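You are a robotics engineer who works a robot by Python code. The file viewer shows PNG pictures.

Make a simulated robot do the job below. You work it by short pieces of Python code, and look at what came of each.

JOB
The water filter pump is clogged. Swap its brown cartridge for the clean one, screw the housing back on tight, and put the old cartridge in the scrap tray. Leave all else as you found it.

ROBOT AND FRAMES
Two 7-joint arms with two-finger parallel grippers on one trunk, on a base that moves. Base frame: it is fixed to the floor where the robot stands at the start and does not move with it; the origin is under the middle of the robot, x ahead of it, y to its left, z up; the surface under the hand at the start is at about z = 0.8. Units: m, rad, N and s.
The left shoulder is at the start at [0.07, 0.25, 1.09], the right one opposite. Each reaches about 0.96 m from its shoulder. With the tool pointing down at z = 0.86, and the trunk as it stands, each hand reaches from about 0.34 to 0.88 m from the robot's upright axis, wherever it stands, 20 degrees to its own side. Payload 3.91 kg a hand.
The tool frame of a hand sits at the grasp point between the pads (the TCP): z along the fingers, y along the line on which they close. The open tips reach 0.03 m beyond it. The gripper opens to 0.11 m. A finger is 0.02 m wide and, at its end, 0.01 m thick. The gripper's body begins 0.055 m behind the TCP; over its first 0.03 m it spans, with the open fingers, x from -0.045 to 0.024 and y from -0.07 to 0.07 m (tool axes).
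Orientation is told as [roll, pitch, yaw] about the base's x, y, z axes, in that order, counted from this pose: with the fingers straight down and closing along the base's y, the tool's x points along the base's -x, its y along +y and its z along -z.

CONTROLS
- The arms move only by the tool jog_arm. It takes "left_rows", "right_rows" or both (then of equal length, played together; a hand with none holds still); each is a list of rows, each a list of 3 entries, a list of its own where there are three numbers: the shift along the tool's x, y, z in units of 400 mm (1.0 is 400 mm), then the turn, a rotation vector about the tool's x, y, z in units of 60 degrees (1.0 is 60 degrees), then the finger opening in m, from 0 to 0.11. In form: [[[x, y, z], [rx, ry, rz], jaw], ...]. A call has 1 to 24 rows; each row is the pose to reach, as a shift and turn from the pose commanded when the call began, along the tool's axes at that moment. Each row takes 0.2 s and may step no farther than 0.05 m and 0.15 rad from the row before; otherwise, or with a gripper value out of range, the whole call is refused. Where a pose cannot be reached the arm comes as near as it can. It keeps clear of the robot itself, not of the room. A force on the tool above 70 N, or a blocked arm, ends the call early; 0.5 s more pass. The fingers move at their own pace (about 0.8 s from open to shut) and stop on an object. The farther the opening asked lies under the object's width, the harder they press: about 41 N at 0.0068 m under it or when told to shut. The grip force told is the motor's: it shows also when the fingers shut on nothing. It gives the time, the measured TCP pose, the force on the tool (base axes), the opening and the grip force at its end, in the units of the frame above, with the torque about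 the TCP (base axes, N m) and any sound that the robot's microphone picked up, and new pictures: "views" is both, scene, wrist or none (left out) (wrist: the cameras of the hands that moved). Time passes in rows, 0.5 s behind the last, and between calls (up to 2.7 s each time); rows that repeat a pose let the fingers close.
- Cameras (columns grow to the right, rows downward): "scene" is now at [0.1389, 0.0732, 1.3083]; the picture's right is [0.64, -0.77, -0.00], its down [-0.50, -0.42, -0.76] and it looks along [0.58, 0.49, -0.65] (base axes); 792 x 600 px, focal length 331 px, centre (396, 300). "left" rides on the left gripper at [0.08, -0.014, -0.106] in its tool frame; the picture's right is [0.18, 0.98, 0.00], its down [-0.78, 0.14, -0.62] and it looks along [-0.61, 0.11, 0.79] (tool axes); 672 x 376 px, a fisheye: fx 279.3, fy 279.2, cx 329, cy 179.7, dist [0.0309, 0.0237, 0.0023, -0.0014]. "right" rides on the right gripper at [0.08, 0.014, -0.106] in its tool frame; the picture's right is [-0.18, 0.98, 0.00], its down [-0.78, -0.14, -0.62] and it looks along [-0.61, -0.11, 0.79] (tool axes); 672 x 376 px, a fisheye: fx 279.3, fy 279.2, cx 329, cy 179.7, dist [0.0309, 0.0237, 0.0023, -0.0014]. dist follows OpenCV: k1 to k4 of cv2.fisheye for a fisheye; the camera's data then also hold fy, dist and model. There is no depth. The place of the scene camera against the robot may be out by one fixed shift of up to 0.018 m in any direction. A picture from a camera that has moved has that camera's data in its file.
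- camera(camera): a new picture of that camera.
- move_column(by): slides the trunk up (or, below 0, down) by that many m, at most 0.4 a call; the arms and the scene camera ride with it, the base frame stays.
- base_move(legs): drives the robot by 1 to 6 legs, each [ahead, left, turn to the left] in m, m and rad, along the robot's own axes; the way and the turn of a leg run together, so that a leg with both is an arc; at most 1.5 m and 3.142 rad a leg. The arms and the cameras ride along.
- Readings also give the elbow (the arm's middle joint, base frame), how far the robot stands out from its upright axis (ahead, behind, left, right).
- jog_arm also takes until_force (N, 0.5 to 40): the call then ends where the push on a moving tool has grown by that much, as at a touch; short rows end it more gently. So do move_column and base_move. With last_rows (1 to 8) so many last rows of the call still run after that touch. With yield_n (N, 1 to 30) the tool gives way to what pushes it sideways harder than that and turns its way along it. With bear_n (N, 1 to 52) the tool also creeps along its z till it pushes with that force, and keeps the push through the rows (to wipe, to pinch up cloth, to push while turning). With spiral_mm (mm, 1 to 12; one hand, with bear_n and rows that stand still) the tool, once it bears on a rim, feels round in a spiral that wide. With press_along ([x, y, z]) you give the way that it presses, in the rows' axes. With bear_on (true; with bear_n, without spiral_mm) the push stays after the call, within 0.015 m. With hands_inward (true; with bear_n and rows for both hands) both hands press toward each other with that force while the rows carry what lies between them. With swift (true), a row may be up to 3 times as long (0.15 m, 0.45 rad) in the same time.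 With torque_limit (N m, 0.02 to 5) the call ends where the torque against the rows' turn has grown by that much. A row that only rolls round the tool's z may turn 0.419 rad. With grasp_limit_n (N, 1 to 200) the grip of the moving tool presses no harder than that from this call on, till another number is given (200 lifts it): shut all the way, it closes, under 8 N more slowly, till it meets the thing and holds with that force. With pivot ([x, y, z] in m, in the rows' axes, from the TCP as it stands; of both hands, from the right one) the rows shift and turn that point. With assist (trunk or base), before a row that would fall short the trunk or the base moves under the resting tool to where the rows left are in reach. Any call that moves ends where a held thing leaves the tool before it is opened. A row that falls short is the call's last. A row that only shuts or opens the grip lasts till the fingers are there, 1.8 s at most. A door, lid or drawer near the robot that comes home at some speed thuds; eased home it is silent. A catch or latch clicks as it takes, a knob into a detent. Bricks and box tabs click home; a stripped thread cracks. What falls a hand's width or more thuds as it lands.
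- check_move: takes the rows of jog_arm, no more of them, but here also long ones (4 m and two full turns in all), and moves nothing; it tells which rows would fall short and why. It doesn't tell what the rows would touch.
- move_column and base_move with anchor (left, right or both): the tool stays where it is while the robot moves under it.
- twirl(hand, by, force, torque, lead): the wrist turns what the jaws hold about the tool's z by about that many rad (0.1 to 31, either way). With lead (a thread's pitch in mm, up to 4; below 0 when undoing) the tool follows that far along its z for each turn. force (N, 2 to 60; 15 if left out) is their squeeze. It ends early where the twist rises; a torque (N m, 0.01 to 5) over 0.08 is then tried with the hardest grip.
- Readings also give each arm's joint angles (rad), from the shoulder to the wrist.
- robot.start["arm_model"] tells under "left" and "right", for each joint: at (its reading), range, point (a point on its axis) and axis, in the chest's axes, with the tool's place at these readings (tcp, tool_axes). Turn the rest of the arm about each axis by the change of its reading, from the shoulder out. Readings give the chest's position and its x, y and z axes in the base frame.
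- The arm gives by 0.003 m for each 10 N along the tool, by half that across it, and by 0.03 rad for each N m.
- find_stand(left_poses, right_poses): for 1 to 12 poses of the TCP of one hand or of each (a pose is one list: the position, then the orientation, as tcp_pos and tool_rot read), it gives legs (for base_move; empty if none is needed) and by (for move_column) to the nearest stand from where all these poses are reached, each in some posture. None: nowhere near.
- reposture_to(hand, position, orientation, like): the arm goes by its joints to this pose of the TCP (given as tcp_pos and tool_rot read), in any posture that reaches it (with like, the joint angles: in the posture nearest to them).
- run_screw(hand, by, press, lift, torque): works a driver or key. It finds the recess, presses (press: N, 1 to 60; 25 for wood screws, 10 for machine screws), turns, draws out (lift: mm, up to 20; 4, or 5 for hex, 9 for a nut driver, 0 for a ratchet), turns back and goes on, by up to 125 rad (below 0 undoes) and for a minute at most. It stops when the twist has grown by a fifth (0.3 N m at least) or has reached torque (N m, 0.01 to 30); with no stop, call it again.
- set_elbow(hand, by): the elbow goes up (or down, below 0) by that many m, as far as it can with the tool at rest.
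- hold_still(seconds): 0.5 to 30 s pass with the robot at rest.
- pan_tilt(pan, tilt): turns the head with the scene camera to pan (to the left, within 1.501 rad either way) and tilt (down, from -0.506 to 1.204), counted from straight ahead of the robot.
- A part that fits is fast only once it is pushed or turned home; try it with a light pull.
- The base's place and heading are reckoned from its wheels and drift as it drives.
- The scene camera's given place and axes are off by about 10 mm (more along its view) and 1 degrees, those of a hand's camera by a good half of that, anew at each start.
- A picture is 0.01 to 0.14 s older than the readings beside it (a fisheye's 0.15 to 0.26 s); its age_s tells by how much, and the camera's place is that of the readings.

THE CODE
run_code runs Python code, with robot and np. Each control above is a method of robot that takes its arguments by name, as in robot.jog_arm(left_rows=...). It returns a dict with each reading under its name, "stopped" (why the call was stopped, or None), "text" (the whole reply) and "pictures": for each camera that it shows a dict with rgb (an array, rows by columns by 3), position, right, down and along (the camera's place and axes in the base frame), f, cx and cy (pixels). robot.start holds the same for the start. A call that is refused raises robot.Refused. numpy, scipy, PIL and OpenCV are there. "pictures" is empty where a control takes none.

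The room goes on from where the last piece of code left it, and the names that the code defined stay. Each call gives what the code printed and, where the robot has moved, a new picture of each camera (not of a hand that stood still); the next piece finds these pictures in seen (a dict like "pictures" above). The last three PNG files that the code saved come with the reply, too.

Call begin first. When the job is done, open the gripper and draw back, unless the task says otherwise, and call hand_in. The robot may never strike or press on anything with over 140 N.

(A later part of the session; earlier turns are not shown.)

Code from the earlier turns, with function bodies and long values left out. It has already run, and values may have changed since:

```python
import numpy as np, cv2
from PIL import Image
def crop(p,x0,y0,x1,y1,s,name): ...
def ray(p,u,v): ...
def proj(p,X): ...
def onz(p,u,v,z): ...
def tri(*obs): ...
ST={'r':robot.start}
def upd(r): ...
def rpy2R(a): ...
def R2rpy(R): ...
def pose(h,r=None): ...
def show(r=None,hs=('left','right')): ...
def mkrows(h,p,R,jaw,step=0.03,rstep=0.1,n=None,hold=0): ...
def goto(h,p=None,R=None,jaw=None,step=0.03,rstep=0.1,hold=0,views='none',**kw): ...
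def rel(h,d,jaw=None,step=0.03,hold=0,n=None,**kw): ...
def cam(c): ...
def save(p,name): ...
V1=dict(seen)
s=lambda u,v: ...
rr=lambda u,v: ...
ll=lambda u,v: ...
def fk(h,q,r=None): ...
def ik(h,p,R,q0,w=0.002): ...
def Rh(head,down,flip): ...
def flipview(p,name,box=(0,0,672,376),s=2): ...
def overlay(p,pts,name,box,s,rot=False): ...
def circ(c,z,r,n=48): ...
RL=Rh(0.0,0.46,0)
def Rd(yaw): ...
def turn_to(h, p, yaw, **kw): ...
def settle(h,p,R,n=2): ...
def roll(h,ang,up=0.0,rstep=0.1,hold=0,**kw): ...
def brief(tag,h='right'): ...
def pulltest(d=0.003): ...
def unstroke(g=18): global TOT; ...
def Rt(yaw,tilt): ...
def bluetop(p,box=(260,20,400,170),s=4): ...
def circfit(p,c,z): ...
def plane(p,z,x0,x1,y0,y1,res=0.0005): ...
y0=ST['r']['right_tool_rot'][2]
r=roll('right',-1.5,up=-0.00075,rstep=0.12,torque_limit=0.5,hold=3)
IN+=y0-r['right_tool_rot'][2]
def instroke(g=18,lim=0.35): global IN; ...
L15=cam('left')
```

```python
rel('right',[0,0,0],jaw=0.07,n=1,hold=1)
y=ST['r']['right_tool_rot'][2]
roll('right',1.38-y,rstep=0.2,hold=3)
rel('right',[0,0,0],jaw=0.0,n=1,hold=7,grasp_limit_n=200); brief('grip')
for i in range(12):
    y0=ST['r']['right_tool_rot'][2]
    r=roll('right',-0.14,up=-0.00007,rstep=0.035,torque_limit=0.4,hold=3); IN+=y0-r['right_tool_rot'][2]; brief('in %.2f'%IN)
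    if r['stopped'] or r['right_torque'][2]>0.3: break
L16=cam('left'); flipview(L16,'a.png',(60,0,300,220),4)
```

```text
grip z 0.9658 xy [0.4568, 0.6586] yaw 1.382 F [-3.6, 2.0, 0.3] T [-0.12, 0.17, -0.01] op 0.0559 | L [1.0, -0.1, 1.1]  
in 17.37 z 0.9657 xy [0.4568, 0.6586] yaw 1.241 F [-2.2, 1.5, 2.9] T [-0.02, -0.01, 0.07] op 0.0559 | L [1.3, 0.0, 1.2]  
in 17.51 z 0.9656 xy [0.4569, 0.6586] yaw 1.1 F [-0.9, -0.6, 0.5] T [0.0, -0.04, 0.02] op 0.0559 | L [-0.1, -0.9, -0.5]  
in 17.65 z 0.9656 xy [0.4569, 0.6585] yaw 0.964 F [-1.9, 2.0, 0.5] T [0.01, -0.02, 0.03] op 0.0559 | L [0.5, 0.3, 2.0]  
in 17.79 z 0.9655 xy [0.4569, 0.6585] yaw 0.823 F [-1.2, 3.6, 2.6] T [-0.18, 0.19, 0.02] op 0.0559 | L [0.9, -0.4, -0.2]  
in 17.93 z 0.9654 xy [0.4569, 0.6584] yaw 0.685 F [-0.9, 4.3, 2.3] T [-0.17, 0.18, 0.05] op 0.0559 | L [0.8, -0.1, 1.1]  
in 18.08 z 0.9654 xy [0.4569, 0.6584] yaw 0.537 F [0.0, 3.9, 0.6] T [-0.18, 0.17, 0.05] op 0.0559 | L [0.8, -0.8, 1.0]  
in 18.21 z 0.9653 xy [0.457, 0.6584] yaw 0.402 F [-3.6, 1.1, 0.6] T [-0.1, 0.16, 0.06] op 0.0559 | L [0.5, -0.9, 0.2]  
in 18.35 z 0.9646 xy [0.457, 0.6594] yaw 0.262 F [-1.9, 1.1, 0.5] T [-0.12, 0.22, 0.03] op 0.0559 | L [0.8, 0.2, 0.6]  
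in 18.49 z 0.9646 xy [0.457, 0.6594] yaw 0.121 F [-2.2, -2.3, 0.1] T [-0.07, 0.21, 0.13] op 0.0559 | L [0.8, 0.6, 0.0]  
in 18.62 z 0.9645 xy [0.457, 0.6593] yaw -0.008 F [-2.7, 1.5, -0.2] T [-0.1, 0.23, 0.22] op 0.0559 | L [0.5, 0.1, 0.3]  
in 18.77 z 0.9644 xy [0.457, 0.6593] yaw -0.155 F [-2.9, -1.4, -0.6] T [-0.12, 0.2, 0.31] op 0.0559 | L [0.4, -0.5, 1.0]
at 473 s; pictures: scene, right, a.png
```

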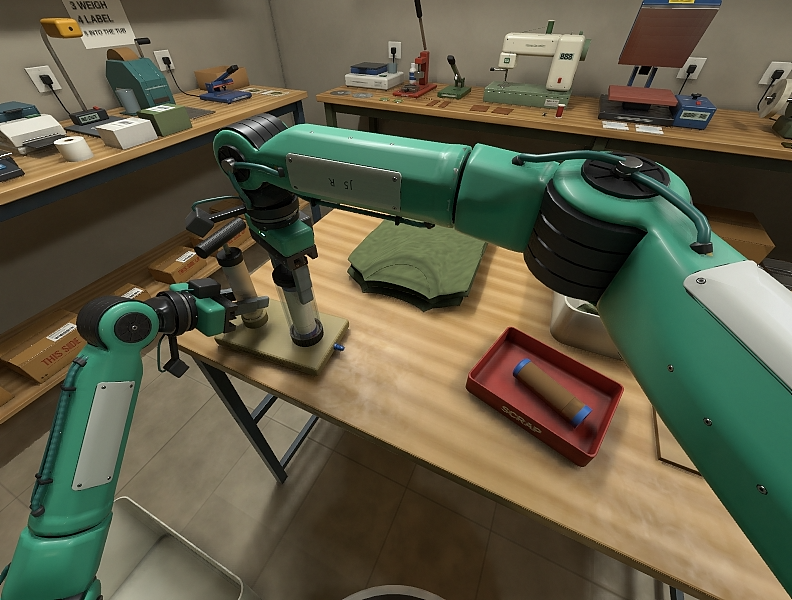

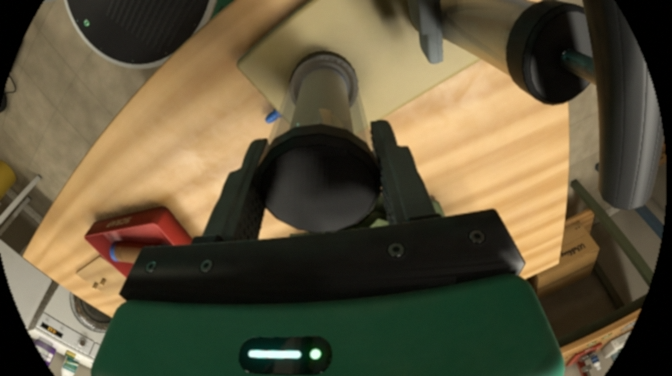

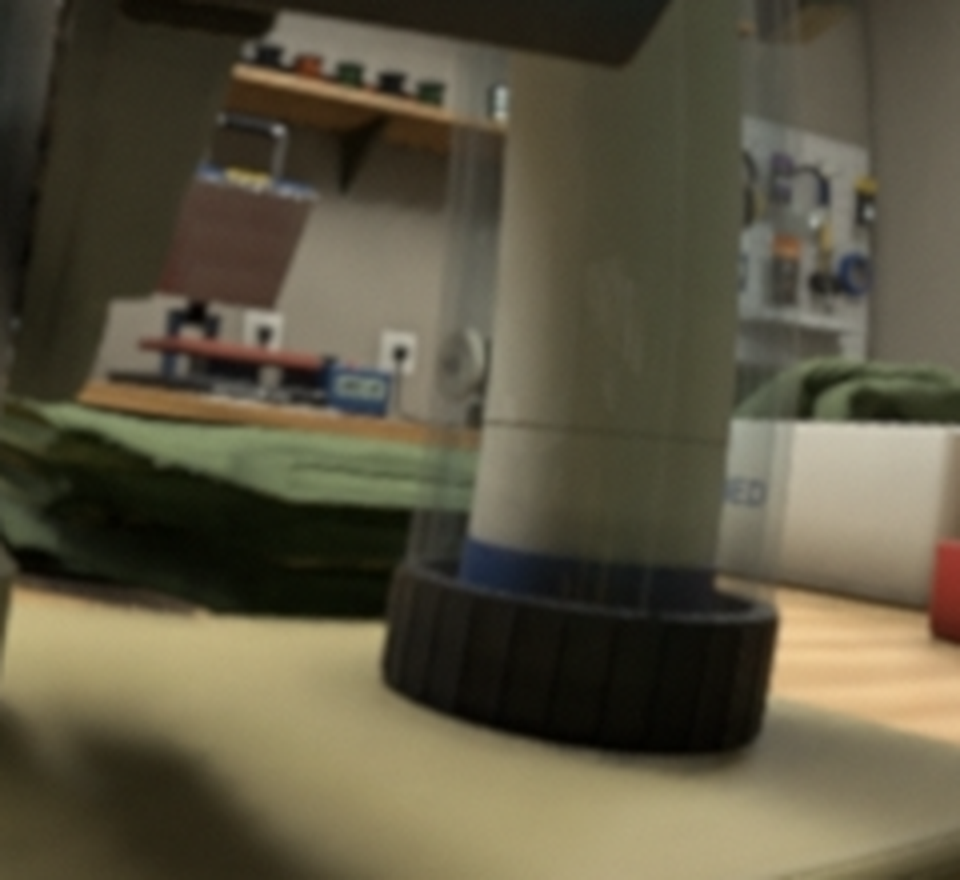

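```python
rel('right',[0,0,0],jaw=0.07,n=1,hold=1)
roll('right',1.178,rstep=0.2,hold=3)
rel('right',[0,0,0],jaw=0.0,n=1,hold=7); brief('grip')
for i in range(12):
    y0=ST['r']['right_tool_rot'][2]
    r=roll('right',-0.04,rstep=0.015,hold=3); IN+=y0-r['right_tool_rot'][2]; brief('in %.3f'%IN)
    if r['stopped'] or r['right_torque'][2]>0.75: break
L17=cam('left'); flipview(L17,'a.png',(60,0,300,220),4); print(r['text'])
```

```text
grip z 0.9649 xy [0.4563, 0.659] yaw 1.019 F [-1.7, 1.6, 0.3] T [0.02, -0.04, -0.03] op 0.0557 | L [0.6, -0.7, 0.8]  
in 18.793 z 0.9649 xy [0.4563, 0.659] yaw 0.994 F [-3.9, 0.1, 0.3] T [0.01, -0.01, 0.34] op 0.0557 | L [0.7, -0.9, 1.3]  
in 18.835 z 0.9649 xy [0.4563, 0.659] yaw 0.952 F [-4.3, -0.1, 0.2] T [0.03, -0.04, 0.36] op 0.0557 | L [1.0, -0.1, 0.3]  
in 18.877 z 0.9648 xy [0.4563, 0.659] yaw 0.91 F [-1.3, 2.4, 0.6] T [0.0, -0.05, 0.39] op 0.0557 | L [0.2, -1.2, 1.4]  
in 18.880 z 0.9648 xy [0.4563, 0.6589] yaw 0.907 F [-0.9, 4.1, -0.2] T [0.02, -0.02, 1.42] op 0.0557 | L [1.0, -0.3, 0.4]  
time_s: 483.6
left_tcp_pos: [0.4166, 0.7682, 0.8841]
left_tool_rot: [-0.006, -1.102, 0.065]
left_contact_force: [1.0, -0.3, 0.4]
left_mean force: [0.68, -0.85, 1.02]
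left_torque: [0.03, 0.03, 0.33]
left_opening: 0.0356
left_gripper_force: 39.7
left_joint angles: [0.094, 0.482, 0.271, 2.138, 0.944, -1.232, -0.3]
left_elbow: [-0.0117, 0.6235, 0.7437]
right_tcp_pos: [0.4563, 0.6589, 0.9648]
right_tool_rot: [-0.002, -0.005, 0.907]
right_contact_force: [-0.9, 4.1, -0.2]
right_mean force: [-0.67, 3.05, 0.14]
right_torque: [0.02, -0.02, 1.42]
right_opening: 0.0557
right_gripper_force: 40.6
right_joint angles: [1.709, -0.305, -1.569, 1.03, -1.447, 1.599, -2.208]
right_elbow: [0.5308, 0.2939, 1.1417]
right joints allow a turn about the tool's z of: [5.236, -0.698]
trunk travel left (down, up): [-0.524, 0.416]
robot x, y, heading: [0.094, 0.1802, 0.502]
stands out: [0.609, 0.29, 0.517, 0.322]
chest position: [0.0937, 0.1807, 1.0905]
chest axes: [[0.8762, 0.4819, -0.0034], [-0.4819, 0.8762, -0.0023], [0.0019, 0.0037, 1.0]]
head pan, tilt: [0.15, 0.749]
at 484 s; pictures: scene, right, a.png
```

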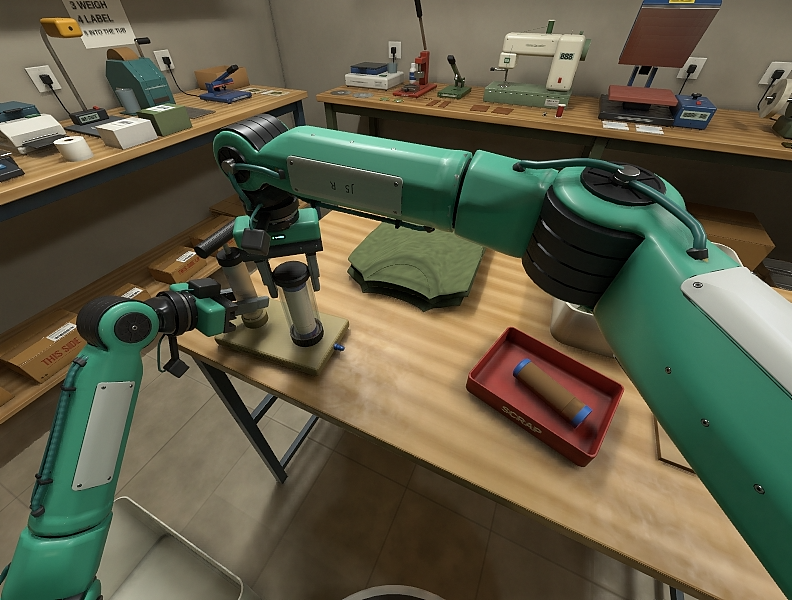

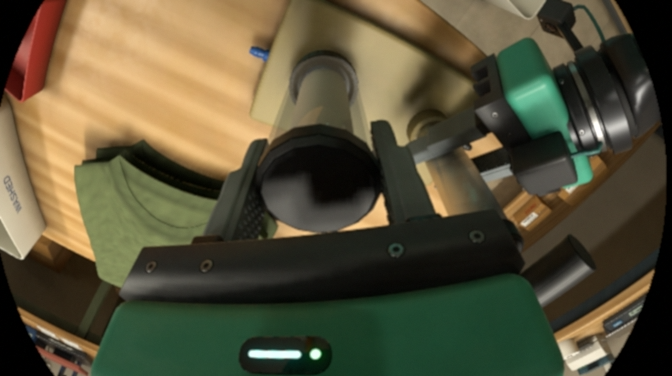

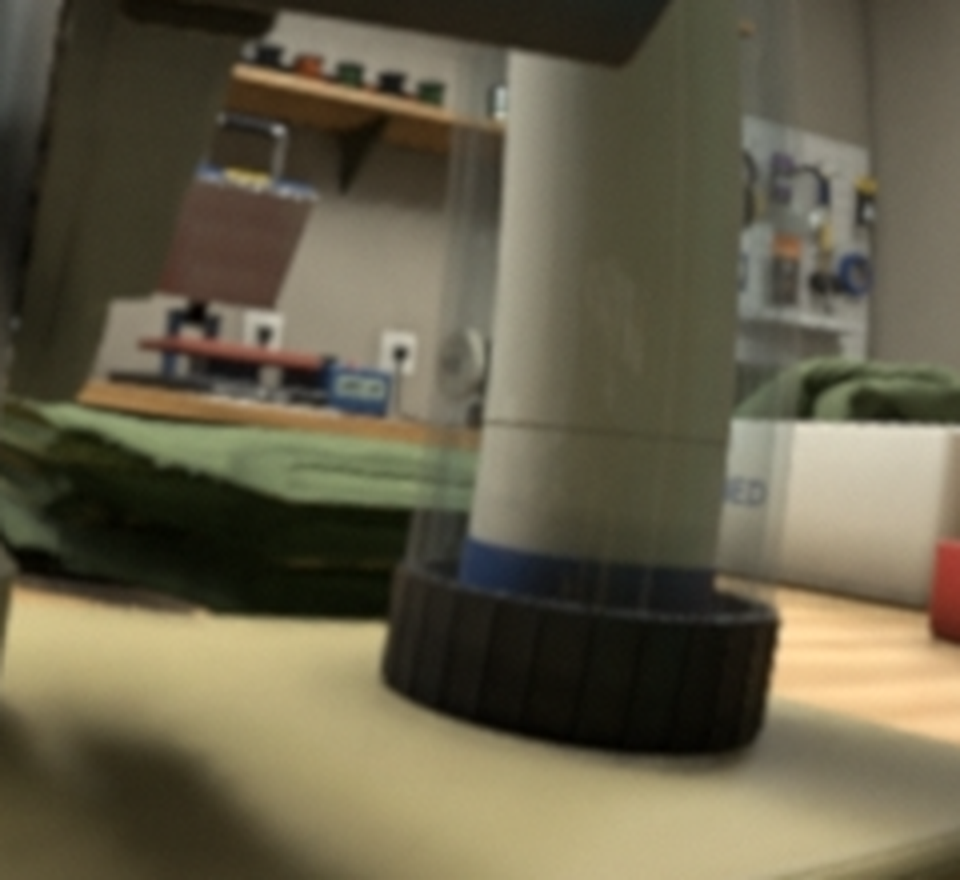

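```python
r=roll('right',0.03,rstep=0.015,hold=2); brief('ease')
rel('right',[0,0,0],jaw=0.08,n=1,hold=2); brief('open')
r=rel('right',[0,0,0.13],step=0.02,hold=1); brief('up')
r=goto('right',[0.58,0.33,1.12],Rd(0.5),step=0.025,jaw=0.11)
rel('left',[0,0,0],jaw=0.07,n=1,hold=3); show(hs=['left'])
r=rel('left',-0.09*pose('left')[1][:,2],step=0.006,until_force=5,hold=1); show(hs=['left'])
LE=cam('left'); flipview(LE,'a.png',(100,0,460,260),3)
```

```text
ease z 0.9648 xy [0.4563, 0.6589] yaw 0.907 F [-1.1, 2.5, -0.3] T [0.03, 0.0, 0.49] op 0.0557 | L [0.4, -1.5, 1.0]  
open z 0.9654 xy [0.4571, 0.6597] yaw 0.891 F [1.2, 0.1, -0.7] T [0.0, 0.0, -0.05] op 0.0803 | L [0.8, -0.1, 1.0]  
up z 1.0957 xy [0.4575, 0.6569] yaw 0.891 F [0.3, 0.4, -0.3] T [0.03, 0.01, 0.01] op 0.0803 | L [-0.6, 0.1, 1.7]  
left pos [0.4164, 0.7674, 0.8851] rot [-0.009, -1.103, 0.056] F [0.0, -0.5, 0.7] T [-0.01, 0.01, 0.02] open 0.0695 gf 0.1
left pos [0.3366, 0.7627, 0.9256] rot [-0.009, -1.103, 0.056] F [-0.1, 0.4, -1.1] T [0.03, 0.0, 0.02] open 0.0695 gf 0.1
at 496 s; pictures: scene, right, left, a.png
```

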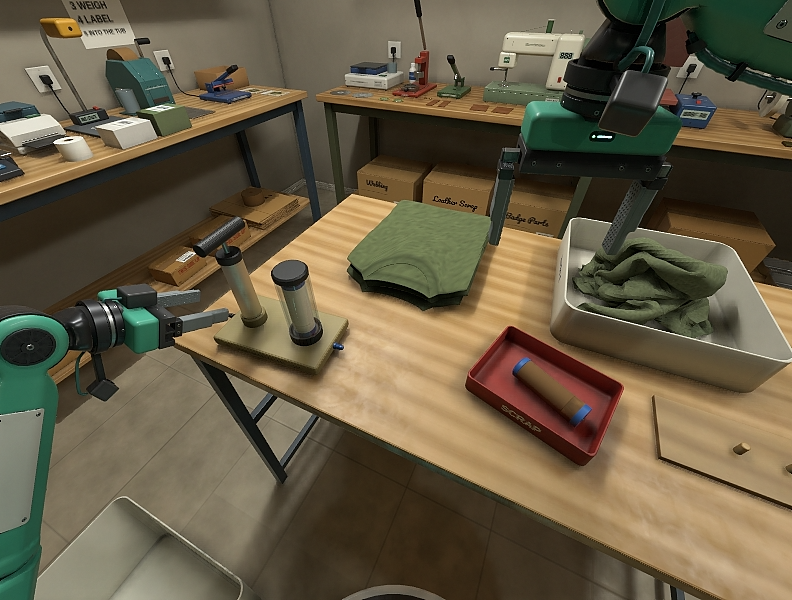

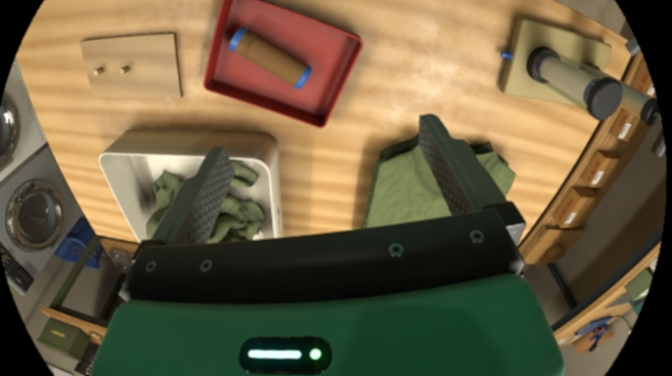

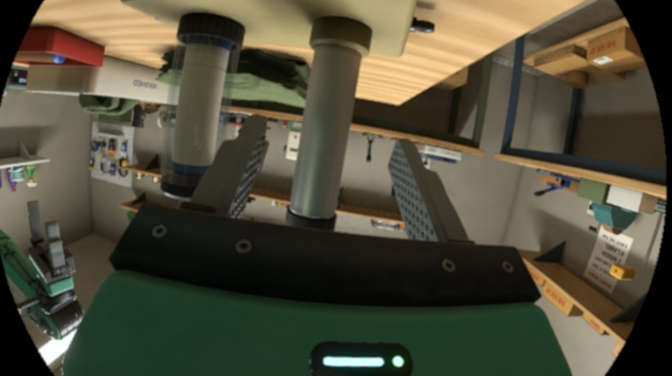

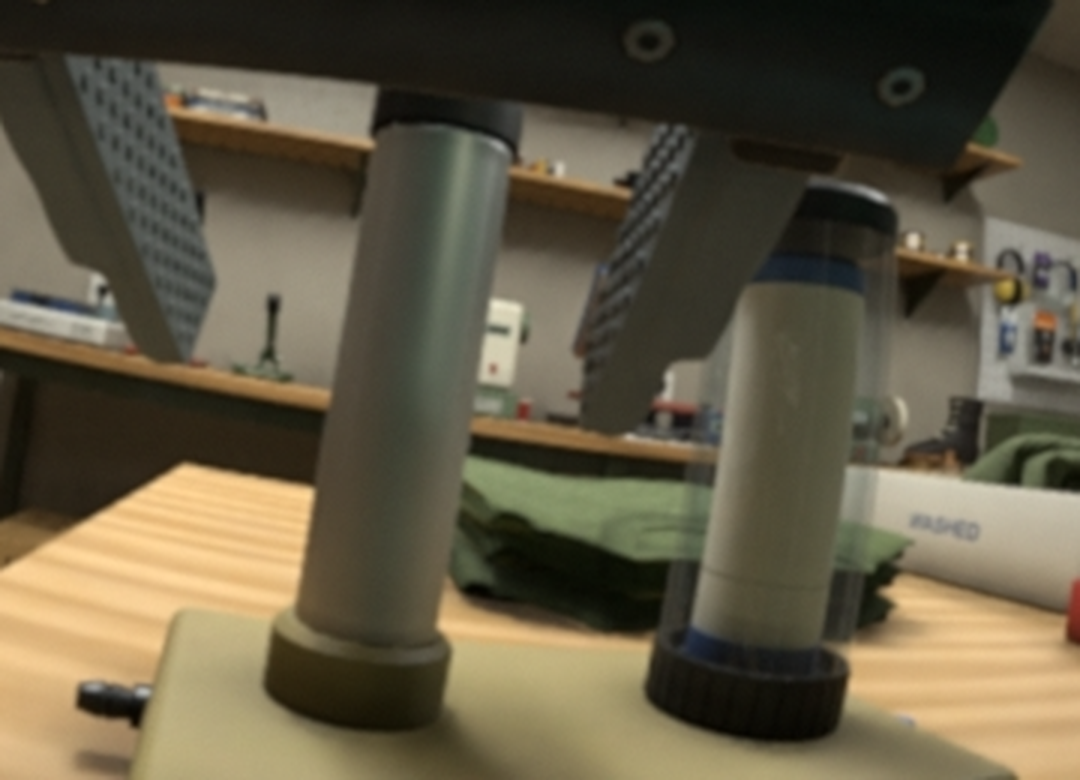

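```python
r=goto('left',[0.28,0.775,0.98],RL,step=0.02)
r=goto('left',[0.26,0.78,1.10],RL,step=0.02,jaw=0.11,hold=2); show(); print(r['left_elbow'])
SE=cam('scene')
a=np.array(Image.fromarray(V1['scene']['rgb']).crop((160,190,792,510)).resize((1264,640),Image.BICUBIC)); b=np.array(Image.fromarray(SE['rgb']).crop((160,190,792,510)).resize((1264,640),Image.BICUBIC))
Image.fromarray(np.vstack([a,b])).save('a.png')
```

```text
left pos [0.2601, 0.7787, 1.1012] rot [-0.001, -1.112, 0.004] F [0.8, 0.2, -0.2] T [-0.01, 0.03, -0.01] open 0.1094 gf 0.1
right pos [0.5786, 0.3307, 1.1195] rot [0.0, 0.0, 0.499] F [0.7, 0.2, -0.2] T [-0.02, 0.0, 0.0] open 0.1098 gf 0.1
[-0.0836, 0.7375, 0.8604]
at 499 s; pictures: scene, left, a.png
```

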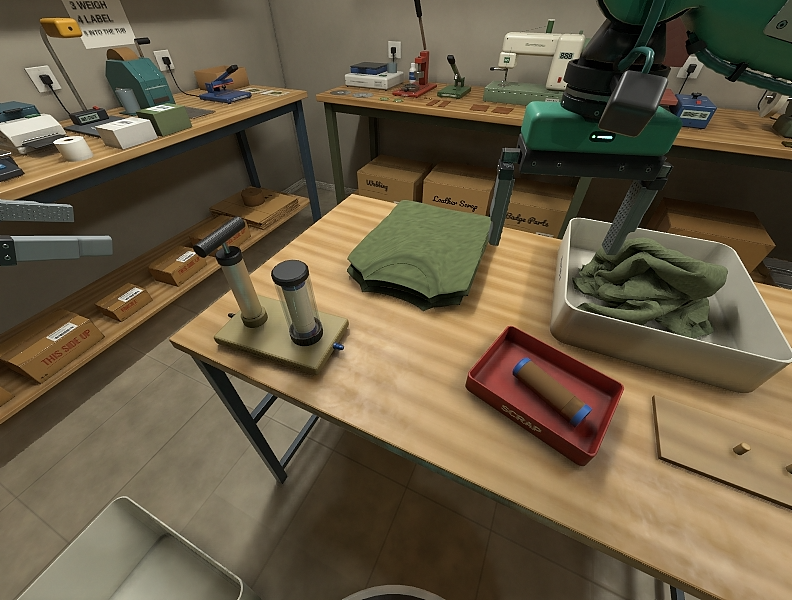

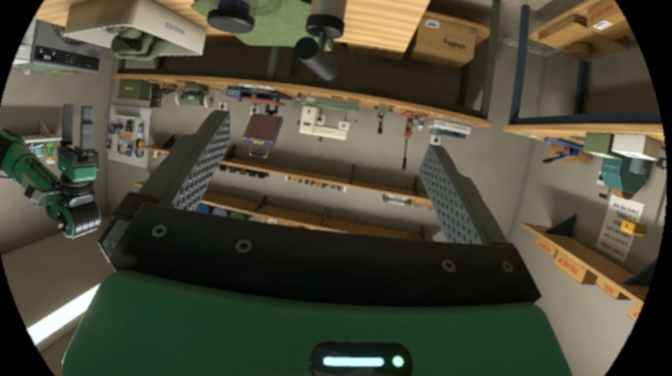

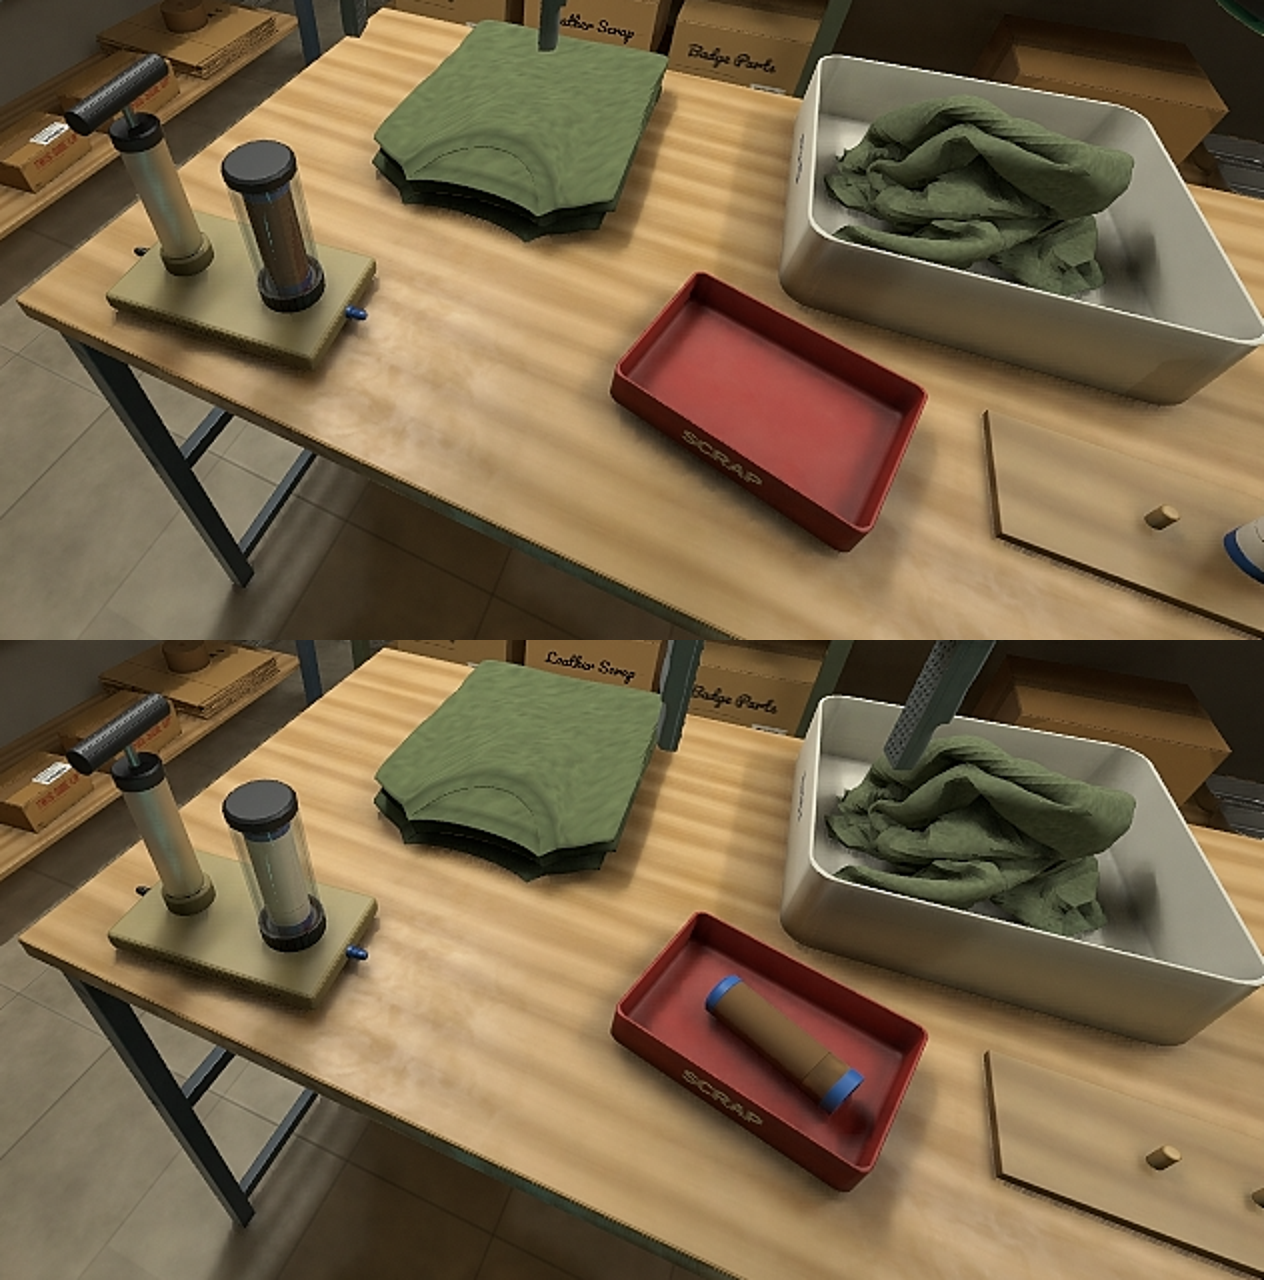

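Request:
hand_in()

```text
Handed in.
```

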